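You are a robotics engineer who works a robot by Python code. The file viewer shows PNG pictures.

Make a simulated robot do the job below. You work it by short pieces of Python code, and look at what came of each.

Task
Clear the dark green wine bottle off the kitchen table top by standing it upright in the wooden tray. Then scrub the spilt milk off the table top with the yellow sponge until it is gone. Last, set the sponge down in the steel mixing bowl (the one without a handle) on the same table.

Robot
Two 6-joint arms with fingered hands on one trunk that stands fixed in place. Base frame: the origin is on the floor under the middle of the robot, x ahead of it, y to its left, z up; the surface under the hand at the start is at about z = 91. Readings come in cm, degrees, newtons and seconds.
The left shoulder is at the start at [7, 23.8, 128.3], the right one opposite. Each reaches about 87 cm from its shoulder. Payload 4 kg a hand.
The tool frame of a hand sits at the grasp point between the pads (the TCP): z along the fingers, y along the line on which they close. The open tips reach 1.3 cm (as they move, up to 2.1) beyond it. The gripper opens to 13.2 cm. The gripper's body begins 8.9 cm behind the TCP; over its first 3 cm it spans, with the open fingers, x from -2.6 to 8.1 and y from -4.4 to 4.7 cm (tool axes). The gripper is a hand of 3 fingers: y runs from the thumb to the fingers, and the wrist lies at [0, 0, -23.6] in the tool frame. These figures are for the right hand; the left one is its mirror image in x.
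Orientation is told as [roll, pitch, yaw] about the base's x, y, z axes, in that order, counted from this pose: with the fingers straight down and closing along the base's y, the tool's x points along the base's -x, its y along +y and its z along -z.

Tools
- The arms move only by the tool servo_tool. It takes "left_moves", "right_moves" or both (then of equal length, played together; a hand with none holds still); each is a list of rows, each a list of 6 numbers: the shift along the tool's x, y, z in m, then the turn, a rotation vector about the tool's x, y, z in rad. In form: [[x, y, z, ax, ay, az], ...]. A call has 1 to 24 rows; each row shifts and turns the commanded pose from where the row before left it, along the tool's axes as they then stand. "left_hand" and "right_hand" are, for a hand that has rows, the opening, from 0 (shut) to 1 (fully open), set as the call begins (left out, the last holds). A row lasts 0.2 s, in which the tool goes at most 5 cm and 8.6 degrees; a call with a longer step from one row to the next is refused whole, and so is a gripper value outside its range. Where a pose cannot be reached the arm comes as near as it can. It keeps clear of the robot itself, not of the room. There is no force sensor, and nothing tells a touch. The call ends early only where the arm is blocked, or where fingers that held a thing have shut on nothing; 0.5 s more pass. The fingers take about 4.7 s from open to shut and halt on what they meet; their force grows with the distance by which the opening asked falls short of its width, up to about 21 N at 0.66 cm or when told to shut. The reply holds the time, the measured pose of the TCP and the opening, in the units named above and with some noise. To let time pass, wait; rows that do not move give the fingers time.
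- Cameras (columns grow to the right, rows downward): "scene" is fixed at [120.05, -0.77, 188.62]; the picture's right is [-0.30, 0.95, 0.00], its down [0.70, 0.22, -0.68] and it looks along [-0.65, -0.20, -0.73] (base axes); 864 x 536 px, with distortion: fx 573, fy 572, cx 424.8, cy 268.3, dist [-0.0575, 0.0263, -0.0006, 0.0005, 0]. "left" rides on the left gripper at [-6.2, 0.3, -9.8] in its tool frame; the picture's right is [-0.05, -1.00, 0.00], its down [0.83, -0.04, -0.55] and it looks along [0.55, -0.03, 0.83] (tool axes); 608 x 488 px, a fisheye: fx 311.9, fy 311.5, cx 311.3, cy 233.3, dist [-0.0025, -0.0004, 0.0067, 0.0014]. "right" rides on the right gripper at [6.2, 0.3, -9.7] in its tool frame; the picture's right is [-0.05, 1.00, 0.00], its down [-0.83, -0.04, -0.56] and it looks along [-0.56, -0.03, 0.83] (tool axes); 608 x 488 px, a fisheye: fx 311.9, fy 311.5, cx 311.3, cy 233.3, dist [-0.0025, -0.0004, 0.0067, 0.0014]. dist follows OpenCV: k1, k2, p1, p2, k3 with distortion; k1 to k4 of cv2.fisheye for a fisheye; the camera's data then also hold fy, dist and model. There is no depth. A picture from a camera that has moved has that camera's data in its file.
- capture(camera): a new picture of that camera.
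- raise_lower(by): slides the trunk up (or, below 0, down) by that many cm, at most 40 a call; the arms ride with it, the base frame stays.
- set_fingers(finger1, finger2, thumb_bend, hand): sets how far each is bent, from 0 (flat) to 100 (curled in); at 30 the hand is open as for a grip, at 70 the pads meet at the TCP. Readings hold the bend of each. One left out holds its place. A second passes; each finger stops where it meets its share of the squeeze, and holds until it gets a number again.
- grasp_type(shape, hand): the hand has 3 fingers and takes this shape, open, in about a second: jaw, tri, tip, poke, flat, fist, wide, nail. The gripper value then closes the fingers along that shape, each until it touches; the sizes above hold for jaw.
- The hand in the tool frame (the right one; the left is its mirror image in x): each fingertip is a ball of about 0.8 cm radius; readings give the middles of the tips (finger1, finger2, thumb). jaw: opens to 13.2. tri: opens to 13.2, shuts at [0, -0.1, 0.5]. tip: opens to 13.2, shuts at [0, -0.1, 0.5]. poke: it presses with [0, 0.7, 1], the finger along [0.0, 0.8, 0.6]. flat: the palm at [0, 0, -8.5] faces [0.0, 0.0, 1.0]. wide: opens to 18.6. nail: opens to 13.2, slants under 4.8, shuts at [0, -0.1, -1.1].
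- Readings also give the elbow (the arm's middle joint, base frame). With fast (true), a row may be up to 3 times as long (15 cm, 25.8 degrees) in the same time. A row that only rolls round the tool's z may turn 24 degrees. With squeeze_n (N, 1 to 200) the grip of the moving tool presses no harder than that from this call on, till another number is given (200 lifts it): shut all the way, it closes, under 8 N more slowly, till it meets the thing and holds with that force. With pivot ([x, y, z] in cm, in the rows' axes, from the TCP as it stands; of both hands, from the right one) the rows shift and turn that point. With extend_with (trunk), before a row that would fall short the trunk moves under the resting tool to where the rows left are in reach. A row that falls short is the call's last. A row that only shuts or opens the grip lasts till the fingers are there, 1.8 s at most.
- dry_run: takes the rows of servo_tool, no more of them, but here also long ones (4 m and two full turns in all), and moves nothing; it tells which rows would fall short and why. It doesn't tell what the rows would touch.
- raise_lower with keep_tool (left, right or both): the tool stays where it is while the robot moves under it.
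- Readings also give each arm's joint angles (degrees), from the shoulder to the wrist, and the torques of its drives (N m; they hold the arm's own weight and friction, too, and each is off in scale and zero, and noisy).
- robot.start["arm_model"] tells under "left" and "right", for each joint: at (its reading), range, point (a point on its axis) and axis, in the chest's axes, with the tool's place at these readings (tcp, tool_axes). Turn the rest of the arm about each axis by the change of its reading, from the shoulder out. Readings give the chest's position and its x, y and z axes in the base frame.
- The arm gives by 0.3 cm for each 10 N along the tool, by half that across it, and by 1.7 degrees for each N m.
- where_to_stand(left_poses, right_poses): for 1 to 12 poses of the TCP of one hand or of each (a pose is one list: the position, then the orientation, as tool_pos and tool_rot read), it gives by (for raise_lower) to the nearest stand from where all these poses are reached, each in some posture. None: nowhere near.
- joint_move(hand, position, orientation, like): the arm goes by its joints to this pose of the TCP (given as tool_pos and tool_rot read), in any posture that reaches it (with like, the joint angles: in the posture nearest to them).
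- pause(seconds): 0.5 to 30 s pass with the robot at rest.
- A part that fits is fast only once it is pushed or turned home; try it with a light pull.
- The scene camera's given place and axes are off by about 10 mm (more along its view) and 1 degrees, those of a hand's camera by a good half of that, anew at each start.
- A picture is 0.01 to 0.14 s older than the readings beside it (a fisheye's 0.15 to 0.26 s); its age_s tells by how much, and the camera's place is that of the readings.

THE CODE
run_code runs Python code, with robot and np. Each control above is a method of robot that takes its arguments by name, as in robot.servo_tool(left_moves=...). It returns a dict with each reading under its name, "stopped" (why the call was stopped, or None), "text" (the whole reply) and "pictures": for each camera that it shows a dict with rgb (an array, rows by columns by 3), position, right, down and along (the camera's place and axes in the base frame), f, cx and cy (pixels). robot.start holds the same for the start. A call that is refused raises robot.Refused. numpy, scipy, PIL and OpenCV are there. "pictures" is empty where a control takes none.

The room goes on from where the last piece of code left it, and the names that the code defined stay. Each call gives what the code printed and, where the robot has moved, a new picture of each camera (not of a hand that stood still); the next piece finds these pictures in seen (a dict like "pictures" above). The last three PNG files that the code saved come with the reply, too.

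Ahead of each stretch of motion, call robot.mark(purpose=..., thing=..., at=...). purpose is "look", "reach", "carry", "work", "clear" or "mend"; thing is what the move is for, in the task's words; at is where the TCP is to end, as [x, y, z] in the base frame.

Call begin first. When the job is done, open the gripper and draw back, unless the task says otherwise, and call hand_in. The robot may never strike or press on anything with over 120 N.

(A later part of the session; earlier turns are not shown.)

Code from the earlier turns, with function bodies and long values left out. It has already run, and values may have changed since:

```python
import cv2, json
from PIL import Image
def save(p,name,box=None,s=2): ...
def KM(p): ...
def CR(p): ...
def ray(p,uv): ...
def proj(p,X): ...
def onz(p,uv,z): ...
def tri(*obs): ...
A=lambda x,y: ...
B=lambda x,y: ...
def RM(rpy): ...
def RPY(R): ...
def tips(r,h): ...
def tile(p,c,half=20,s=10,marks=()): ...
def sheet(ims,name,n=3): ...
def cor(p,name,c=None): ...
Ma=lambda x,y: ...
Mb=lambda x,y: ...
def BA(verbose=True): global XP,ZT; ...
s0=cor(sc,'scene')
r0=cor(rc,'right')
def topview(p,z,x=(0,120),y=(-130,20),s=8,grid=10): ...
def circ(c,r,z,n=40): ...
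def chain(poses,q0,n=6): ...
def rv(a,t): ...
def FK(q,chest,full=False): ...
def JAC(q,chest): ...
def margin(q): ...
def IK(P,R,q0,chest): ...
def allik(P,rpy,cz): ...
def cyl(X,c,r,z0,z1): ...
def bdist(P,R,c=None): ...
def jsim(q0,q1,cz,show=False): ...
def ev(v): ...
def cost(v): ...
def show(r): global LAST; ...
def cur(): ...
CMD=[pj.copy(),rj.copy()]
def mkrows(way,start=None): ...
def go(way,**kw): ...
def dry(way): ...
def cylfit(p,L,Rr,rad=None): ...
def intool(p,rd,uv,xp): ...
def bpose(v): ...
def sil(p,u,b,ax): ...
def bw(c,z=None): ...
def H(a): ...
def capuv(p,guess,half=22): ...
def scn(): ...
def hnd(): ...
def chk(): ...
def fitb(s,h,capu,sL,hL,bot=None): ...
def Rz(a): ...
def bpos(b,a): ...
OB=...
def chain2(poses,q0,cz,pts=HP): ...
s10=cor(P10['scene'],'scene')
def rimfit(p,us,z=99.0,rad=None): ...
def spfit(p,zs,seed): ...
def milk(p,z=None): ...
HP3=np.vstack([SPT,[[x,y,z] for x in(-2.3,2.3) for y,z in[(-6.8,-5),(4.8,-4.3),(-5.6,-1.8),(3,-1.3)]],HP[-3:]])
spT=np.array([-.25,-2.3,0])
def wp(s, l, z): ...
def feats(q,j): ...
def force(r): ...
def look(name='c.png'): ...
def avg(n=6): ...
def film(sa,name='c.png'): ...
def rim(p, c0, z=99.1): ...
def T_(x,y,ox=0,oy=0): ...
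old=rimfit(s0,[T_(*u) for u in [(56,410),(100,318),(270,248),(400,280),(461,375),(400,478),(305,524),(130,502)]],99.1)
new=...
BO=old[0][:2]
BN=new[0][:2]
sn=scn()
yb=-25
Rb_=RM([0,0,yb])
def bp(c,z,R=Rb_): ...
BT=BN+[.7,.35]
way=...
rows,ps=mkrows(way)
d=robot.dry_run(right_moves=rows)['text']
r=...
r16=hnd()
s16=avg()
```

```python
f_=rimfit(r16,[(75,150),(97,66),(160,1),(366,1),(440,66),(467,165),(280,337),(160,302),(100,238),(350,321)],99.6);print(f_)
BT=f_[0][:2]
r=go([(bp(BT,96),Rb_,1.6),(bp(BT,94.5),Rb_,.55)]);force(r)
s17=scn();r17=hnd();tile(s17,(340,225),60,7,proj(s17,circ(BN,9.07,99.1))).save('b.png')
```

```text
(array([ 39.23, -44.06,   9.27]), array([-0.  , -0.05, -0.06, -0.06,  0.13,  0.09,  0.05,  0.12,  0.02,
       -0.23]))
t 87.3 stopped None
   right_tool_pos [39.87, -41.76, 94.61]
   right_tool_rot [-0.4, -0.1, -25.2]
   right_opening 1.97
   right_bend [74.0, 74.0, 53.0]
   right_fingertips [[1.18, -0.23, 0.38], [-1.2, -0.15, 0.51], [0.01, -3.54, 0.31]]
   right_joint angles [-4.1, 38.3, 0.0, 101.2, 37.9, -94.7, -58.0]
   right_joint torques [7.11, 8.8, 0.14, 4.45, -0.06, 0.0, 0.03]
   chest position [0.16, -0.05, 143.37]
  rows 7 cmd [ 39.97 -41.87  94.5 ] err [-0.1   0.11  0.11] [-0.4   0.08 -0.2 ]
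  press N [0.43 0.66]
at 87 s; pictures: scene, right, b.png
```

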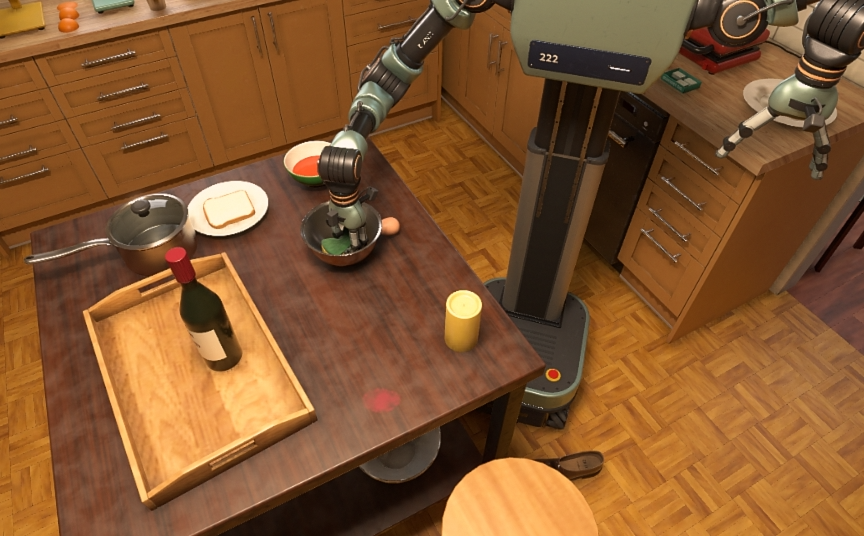

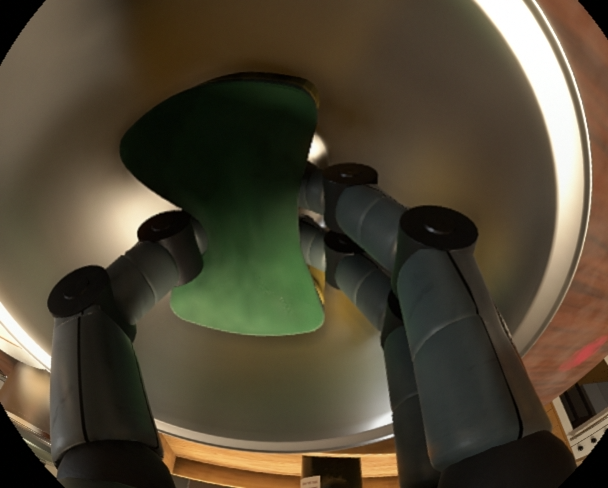

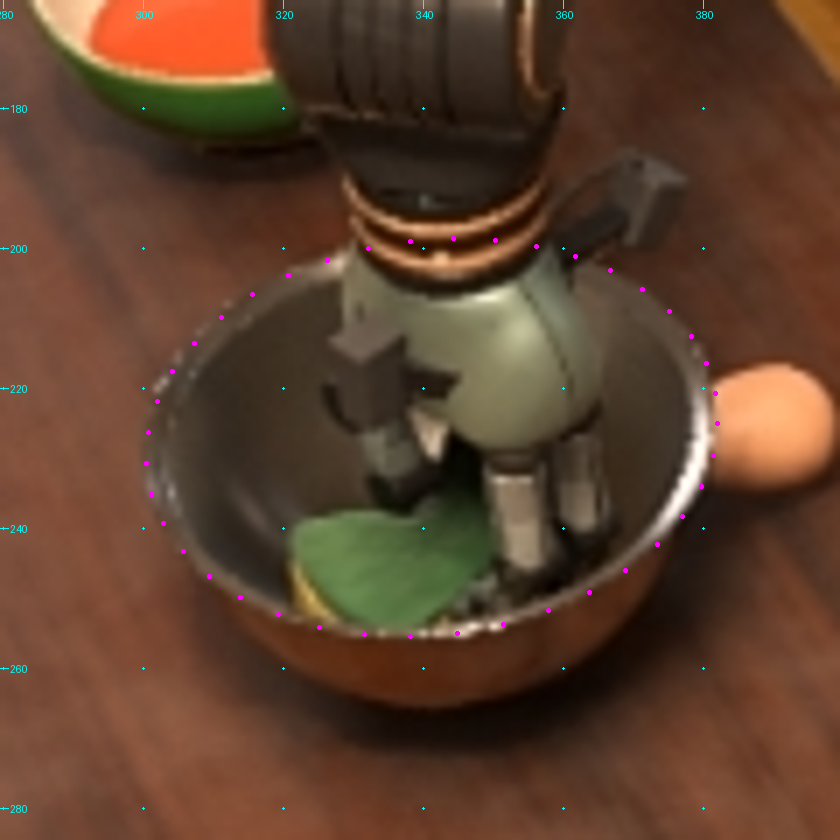

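```python
r=go([(bp(BT,93.9),Rb_,.35)]);F=force(r)
r18=hnd();s18=scn()
sheet([tile(r17,(250,210),150,3),tile(r18,(250,210),150,3)],'b.png')
```

```text
t 88.2 stopped None
   right_tool_pos [39.91, -41.75, 93.88]
   right_tool_rot [-0.4, -0.1, -25.2]
   right_opening 1.97
   right_bend [74.0, 74.0, 53.0]
   right_fingertips [[1.18, -0.23, 0.38], [-1.2, -0.15, 0.51], [0.01, -3.54, 0.31]]
   right_joint angles [-4.1, 37.5, 0.0, 100.4, 37.1, -94.2, -58.6]
   right_joint torques [6.66, 8.44, 0.14, 4.0, 0.0, -0.04, 0.03]
   chest position [0.15, -0.04, 143.37]
  rows 2 cmd [ 39.97 -41.87  93.9 ] err [-0.06  0.12 -0.02] [-0.4   0.08 -0.2 ]
  press N [1.78 2.63]
at 88 s; pictures: scene, right, b.png
```

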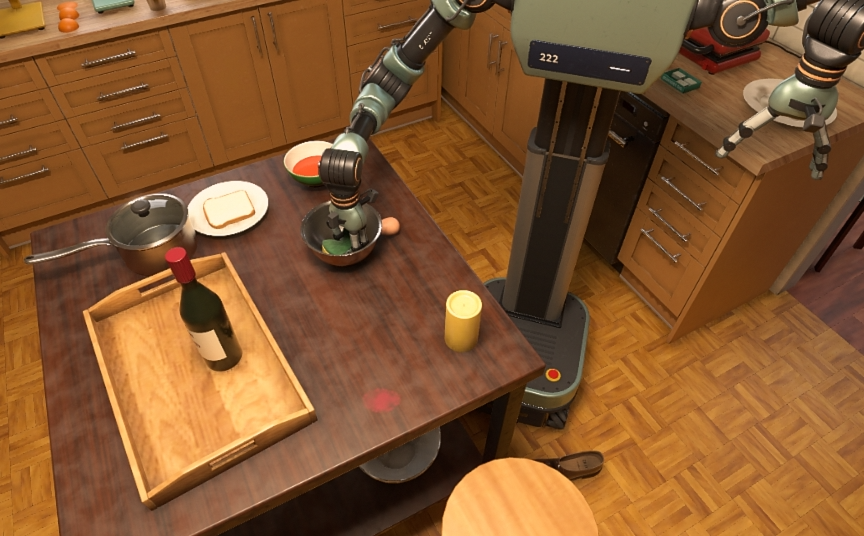

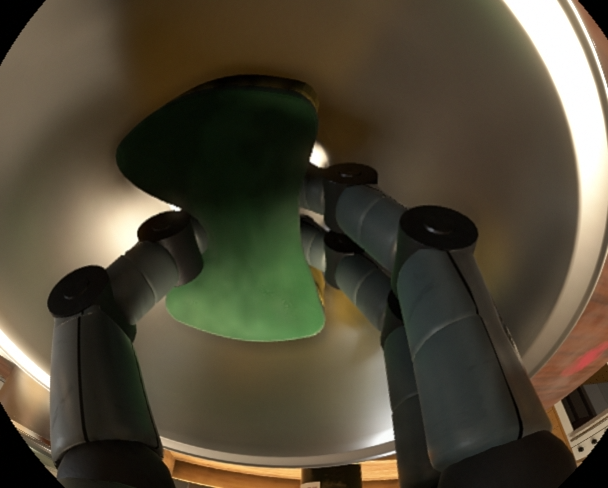

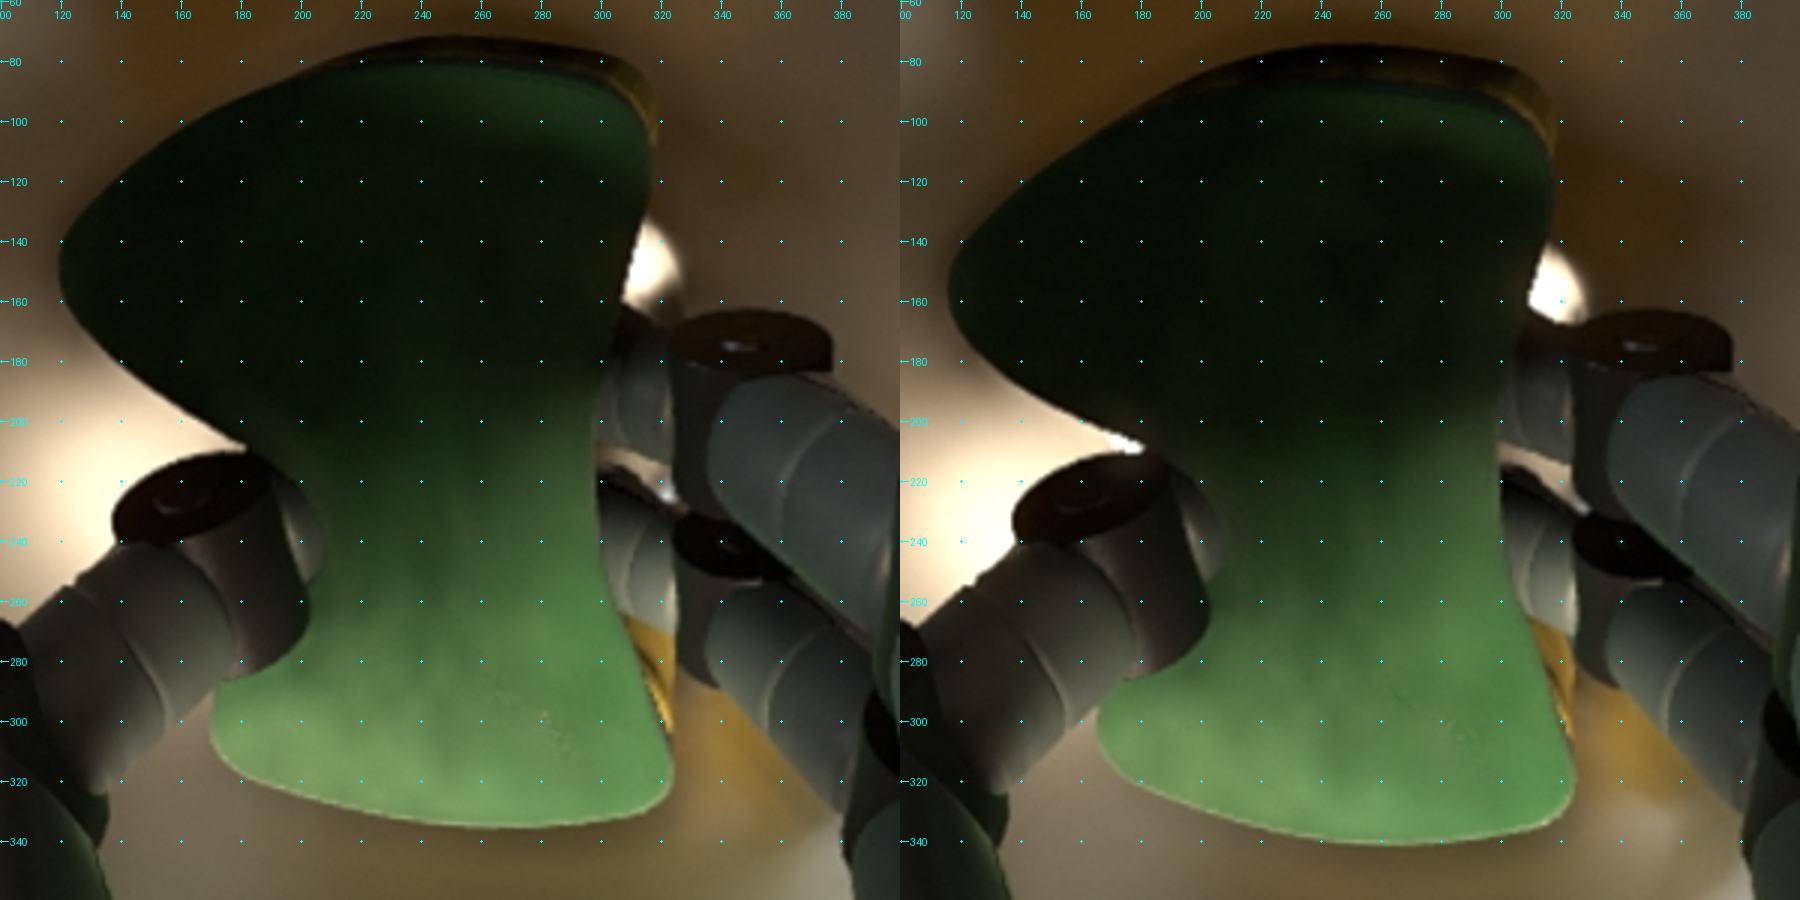

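```python
dirb=(BO-BN)/np.linalg.norm(BO-BN)
def bowlpos(s):
    # match the near outer wall and rim against the clean picture s10
    t=np.radians(np.linspace(-50,110,60));pts=np.vstack([np.c_[r_*np.cos(t),r_*np.sin(t),np.full(60,99.1)] for r_ in np.linspace(8.3,10.3,9)])
    def smp(p,c):
        uv=proj(p,pts+np.r_[c,0]).astype(np.float32);return cv2.remap(p['rgb'],uv[None,:,0],uv[None,:,1],cv2.INTER_LINEAR).astype(float)
    ref=smp(s10,BN);best=min((np.abs(smp(s,BN+[a,b])-ref).mean(),a,b) for a in np.arange(-1.5,2.5,.1) for b in np.arange(-9,1,.1))
    c=BN+best[1:];print('bowl',c,'score %.1f from start %.2f from shifted %.2f'%(best[0],np.linalg.norm(c-BO),np.linalg.norm(c-BN)));return c
BT2=BT+4.3*dirb
robot.mark(purpose='mend',thing='steel mixing bowl',at=bp(BT2,93.9).round(1).tolist())
r=go([(bp(BT2,93.9),Rb_,.75)]);force(r)
s19=scn();c=bowlpos(s19);tile(s19,(330,225),60,7,proj(s19,circ(c,9.07,99.1))).save('b.png')
```

```text
t 89.7 stopped None
   right_tool_pos [40.41, -45.99, 93.99]
   right_tool_rot [-0.4, -0.2, -25.2]
   right_opening 1.96
   right_bend [74.0, 74.0, 53.0]
   right_fingertips [[1.18, -0.23, 0.38], [-1.2, -0.15, 0.51], [0.01, -3.54, 0.31]]
   right_joint angles [-3.3, 43.0, 0.0, 94.8, 42.5, -90.2, -61.6]
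   right_joint torques [6.15, 10.97, 0.15, 3.87, -0.23, 0.03, 0.1]
   chest position [0.15, -0.04, 143.37]
  rows 6 cmd [ 40.45 -46.15  93.9 ] err [-0.04  0.16  0.09] [-0.45 -0.01 -0.2 ]
  press N [3.87 1.78]
bowl [ 38.5  -47.79] score 21.1 from start 4.67 from shifted 3.44
at 90 s; pictures: scene, right, b.png
```

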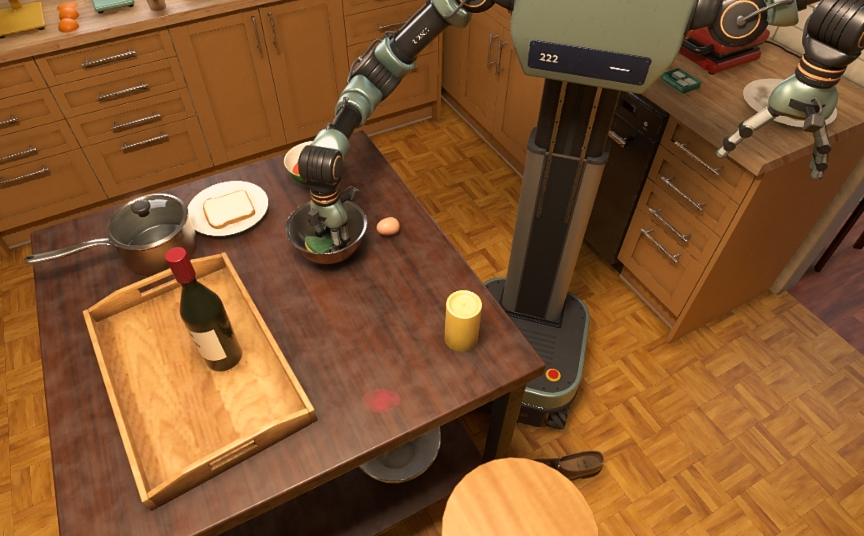

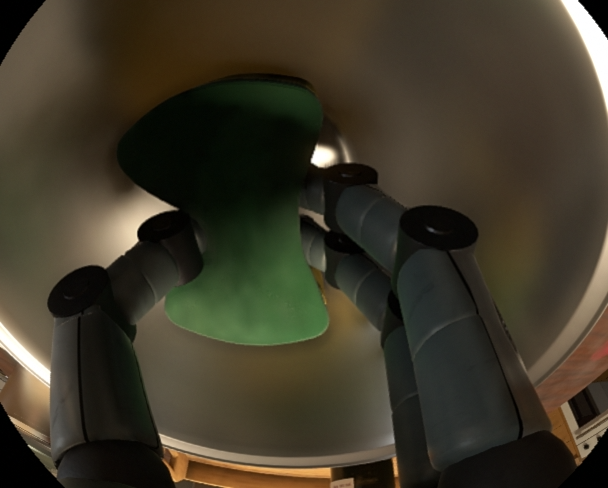

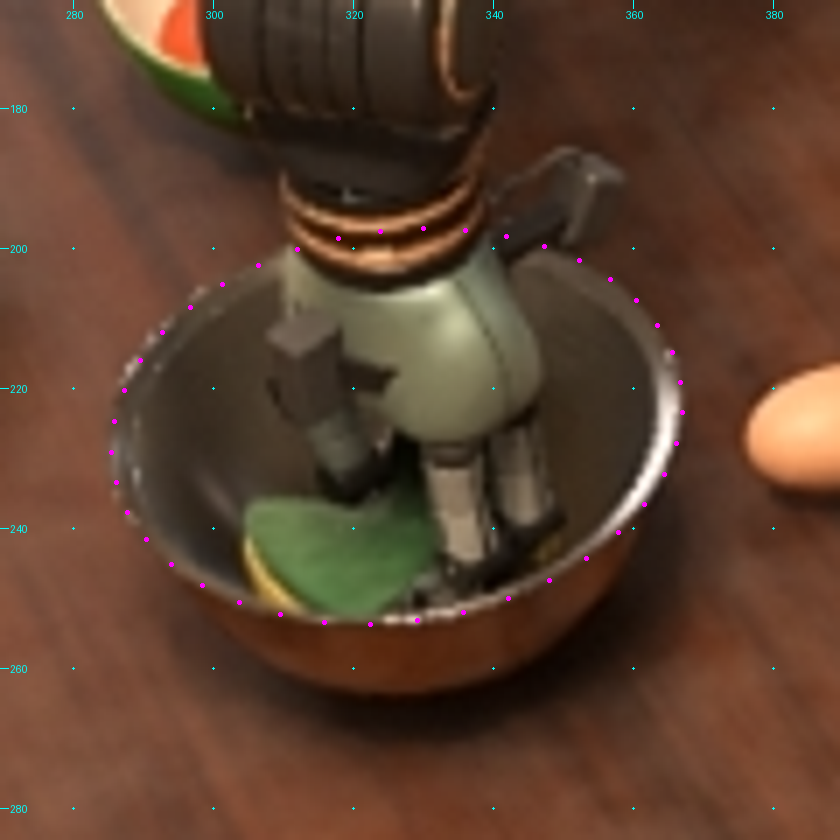

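```python
r=go([(CMD[0]+np.r_[.55*dirb,0],Rb_,.6)]);c=bowlpos(scn())
Pq=CMD[0].copy();ty=Rb_[:,1]
robot.mark(purpose='clear',thing='yellow sponge',at=[43.0,-44.5,112.0])
r=go([(Pq-.15*ty+[0,0,.2],Rb_,.13),(Pq-1.3*ty+[0,0,.7],Rb_,.35)],right_hand=.6)
s20=scn();c=bowlpos(s20);tile(s20,(330,225),60,7,proj(s20,circ(c,9.07,99.1))).save('b.png')
```

```text
t 90.4 stopped None
   right_tool_pos [40.42, -46.66, 93.92]
   right_tool_rot [-0.4, -0.2, -25.2]
   right_opening 1.96
   right_bend [74.0, 74.0, 53.0]
   right_fingertips [[1.18, -0.23, 0.38], [-1.2, -0.15, 0.51], [0.01, -3.54, 0.31]]
   right_joint angles [-3.2, 43.7, 0.0, 94.2, 43.1, -89.8, -62.0]
   right_joint torques [6.13, 11.07, 0.09, 3.97, -0.08, -0.08, 0.09]
   chest position [0.15, -0.06, 143.37]
  rows 1 cmd [ 40.51 -46.69  93.9 ] err [-0.09  0.03  0.02] [-0.45 -0.01 -0.2 ]
bowl [ 38.6  -48.29] score 21.6 from start 4.16 from shifted 3.95
t 92.0 stopped None
   right_tool_pos [39.96, -47.76, 94.68]
   right_tool_rot [-0.4, -0.2, -25.2]
   right_opening 8.05
   right_bend [46.0, 44.0, 46.0]
   right_fingertips [[1.25, 4.82, 0.39], [-1.2, 5.1, 0.4], [-0.01, -4.66, 0.37]]
   right_joint angles [-4.7, 47.0, 0.0, 94.5, 46.4, -88.3, -61.6]
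   right_joint torques [5.5, 11.25, 0.16, 3.29, -0.17, -0.2, 0.06]
   chest position [0.15, -0.04, 143.38]
  rows 6 cmd [ 39.96 -47.87  94.6 ] err [0.   0.11 0.08] [-0.45 -0.01 -0.2 ]
bowl [ 39.   -47.99] score 21.9 from start 4.45 from shifted 3.74
at 92 s; pictures: scene, right, b.png
```

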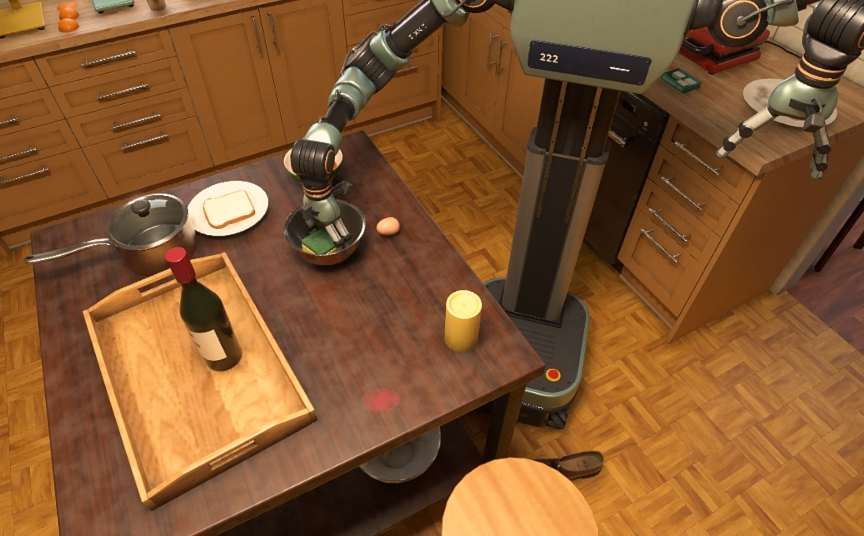

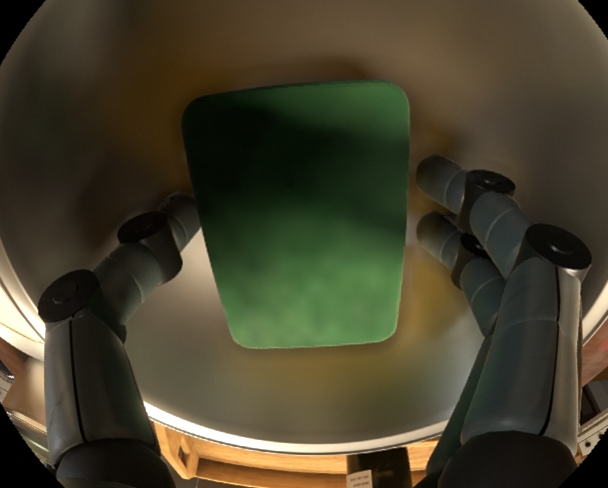

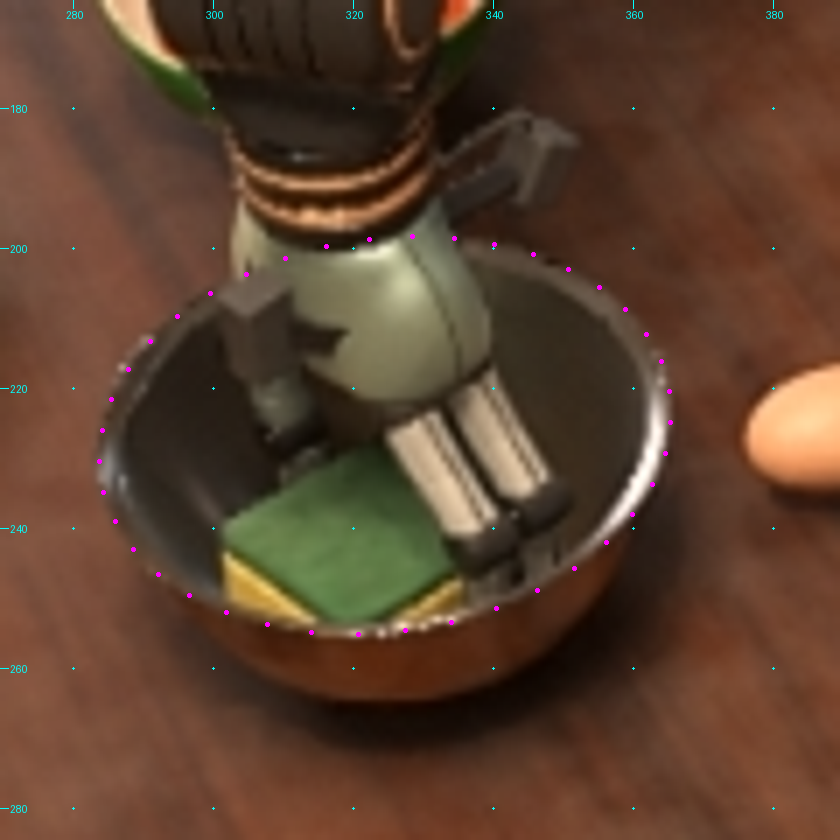

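```python
Pq=CMD[0].copy()
w1=[(Pq+[0,0,2.5],Rb_,1.3),(Pq+[0,0,8],Rb_,2.8)];w2=[([44,-45,114],[0,-15,-25],3.2)]
rows,ps=mkrows(w1+w2);chain2(ps,LAST['right_joint angles'],143.3);d=robot.dry_run(right_moves=rows)['text'];print(d)
if not d.startswith('every'):
    w2=[([47,-45,113],[0,-15,-25],3.2)];rows,ps=mkrows(w1+w2);d=robot.dry_run(right_moves=rows)['text'];print(d)
if d.startswith('every'):
    robot.mark(purpose='clear',thing='yellow sponge',at=w2[0][0])
    go(w1);go(w2,right_hand=1)
sF=avg();c=bowlpos(sF)
sheet([tile(sF,(330,225),60,7,proj(sF,circ(c,9.07,99.1))),tile(sF,(210,310),70,6)],'b.png')
df=np.abs(sF['f32']-s0['rgb']).max(2);Image.fromarray(np.clip(df*3,0,255).astype(np.uint8)).resize((1296,804)).save('c.png')
```

```text
[ 40.  -47.9  95.9] [ -5.  49.  96.  49. -89. -61.] e0.0 m26 dq2 bowl -3.8 elb z 122
[ 40.  -47.9  97.1] [ -5.  51.  97.  51. -90. -59.] e0.0 m25 dq2 bowl -3.8 elb z 123
[ 40.  -47.9  99.9] [ -6.  56. 101.  55. -91. -56.] e0.0 m24 dq5 bowl -1.2 elb z 125
[ 40.  -47.9 102.6] [ -6.  61. 103.  60. -91. -53.] e0.0 m24 dq5 bowl 1.5 elb z 127
[ 41.  -47.2 105.4] [ -7.  66. 108.  62. -88. -48.] e0.0 m27 dq5 bowl 4.2 elb z 130
[ 42.  -46.4 108.3] [ -7.  71. 113.  64. -86. -43.] e0.0 m29 dq5 bowl 6.8 elb z 132
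[ 43.  -45.7 111.2] [ -7.  76. 117.  66. -83. -39.] e0.0 m27 dq5 bowl 9.5 elb z 135
[ 44. -45. 114.] [ -6.  80. 120.  66. -81. -35.] e0.0 m24 dq4 bowl 12.2 elb z 137
every row is in reach
right fingertips at the last pose, as now bent (base frame): [[45.1, -40.1, 113.1], [47.2, -40.9, 113.8], [42.0, -49.3, 113.6]]
t 93.3 stopped None
   right_tool_pos [40.0, -47.62, 102.6]
   right_tool_rot [-0.2, 0.0, -25.1]
   right_opening 8.14
   right_bend [46.0, 45.0, 45.0]
   right_fingertips [[1.25, 4.82, 0.39], [-1.19, 4.85, 0.56], [0.01, -4.95, 0.44]]
   right_joint angles [-5.6, 60.1, 0.0, 103.8, 59.6, -91.4, -53.0]
   right_joint torques [7.01, 11.95, 0.17, 2.69, 0.07, -0.16, 0.01]
   chest position [0.16, -0.11, 143.37]
  rows 4 cmd [ 39.96 -47.87 102.6 ] err [ 0.04  0.25 -0.  ] [-0.18  0.08 -0.1 ]
t 94.7 stopped None
   right_tool_pos [44.01, -44.89, 113.93]
   right_tool_rot [-0.4, -14.9, -25.2]
   right_opening 13.21
   right_bend [30.0, 30.0, 26.0]
   right_fingertips [[1.19, 7.43, 0.44], [-1.24, 7.38, 0.61], [0.01, -7.6, 0.43]]
   right_joint angles [-4.8, 78.3, 0.0, 120.2, 64.9, -83.2, -34.6]
   right_joint torques [6.7, 12.98, 0.16, 1.09, -0.09, 0.15, 0.04]
   chest position [0.18, -0.1, 143.37]
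  rows 4 cmd [ 44. -45. 114.] err [ 0.01  0.11 -0.07] [-0.31  0.25 -0.3 ]
bowl [ 38.9  -47.99] score 18.1 from start 4.45 from shifted 3.71
at 95 s; pictures: scene, right, b.png, c.png
```

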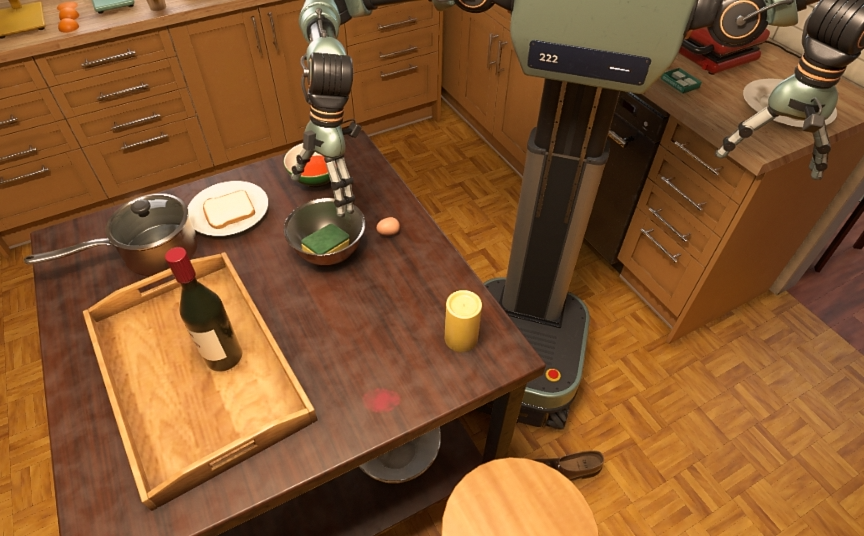

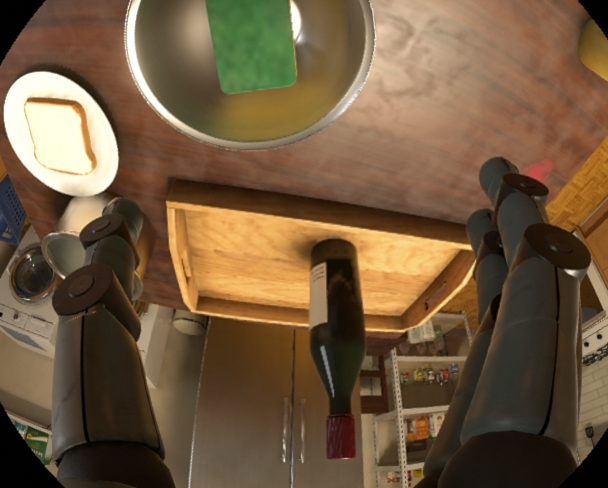

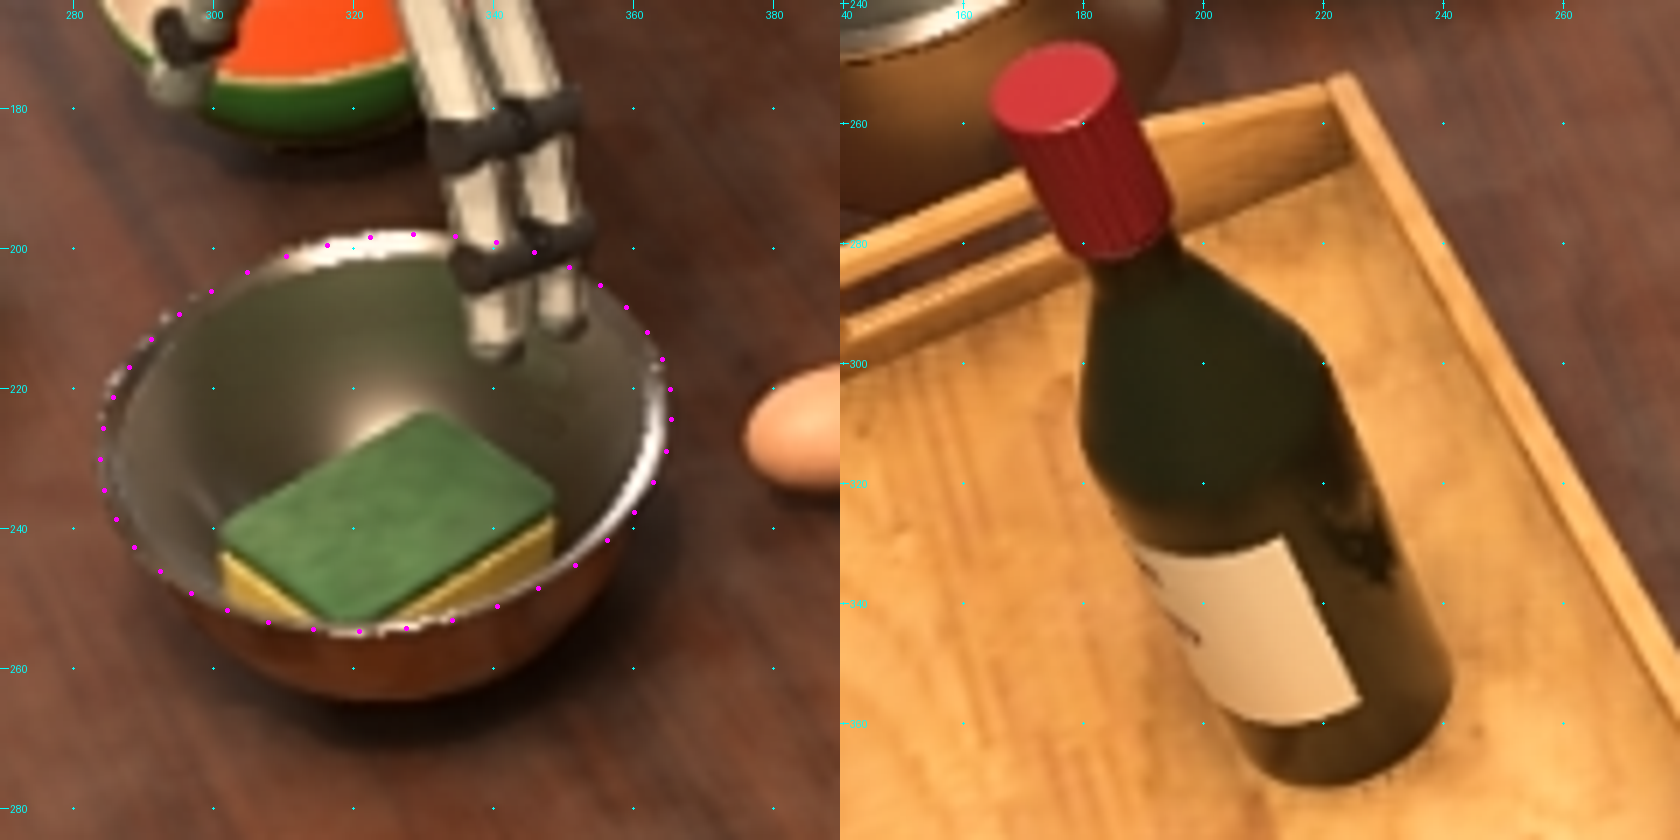

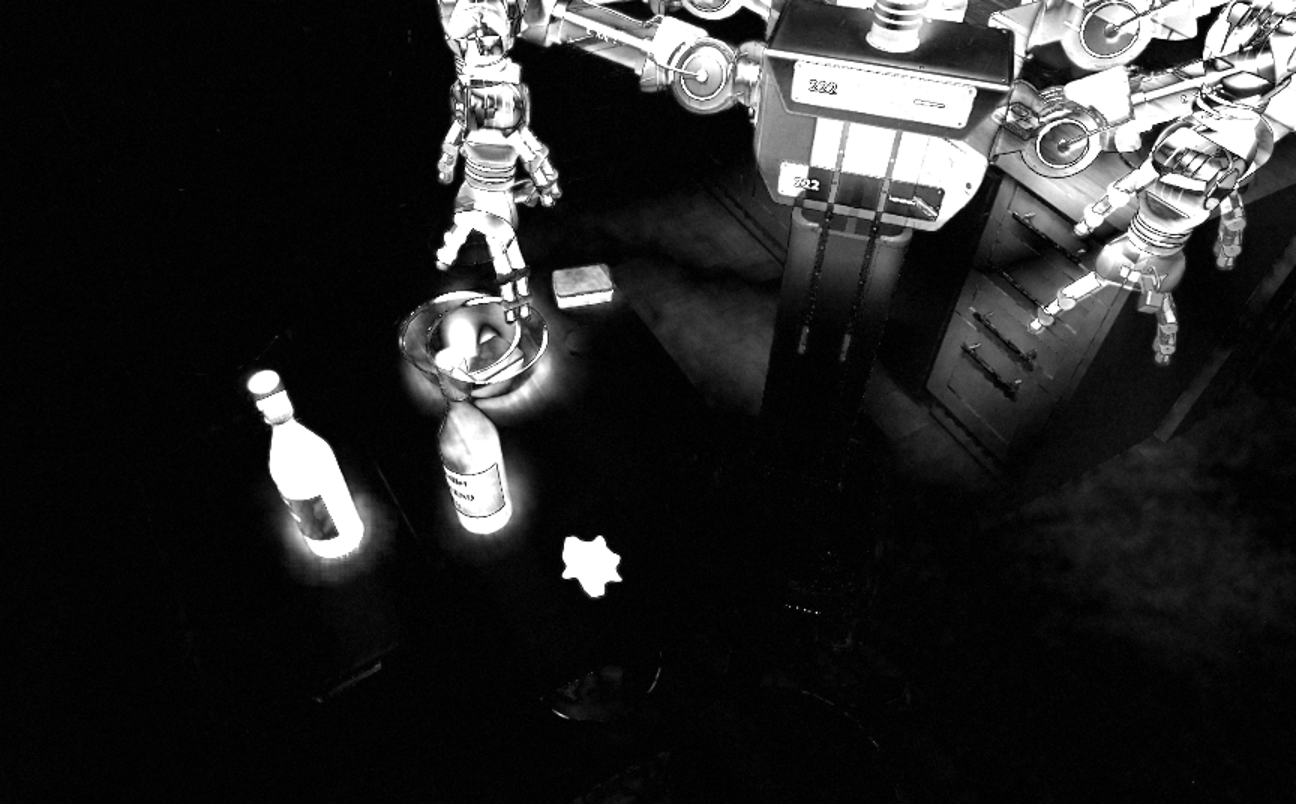

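Request:
hand_in()

```text
Handed in.
```

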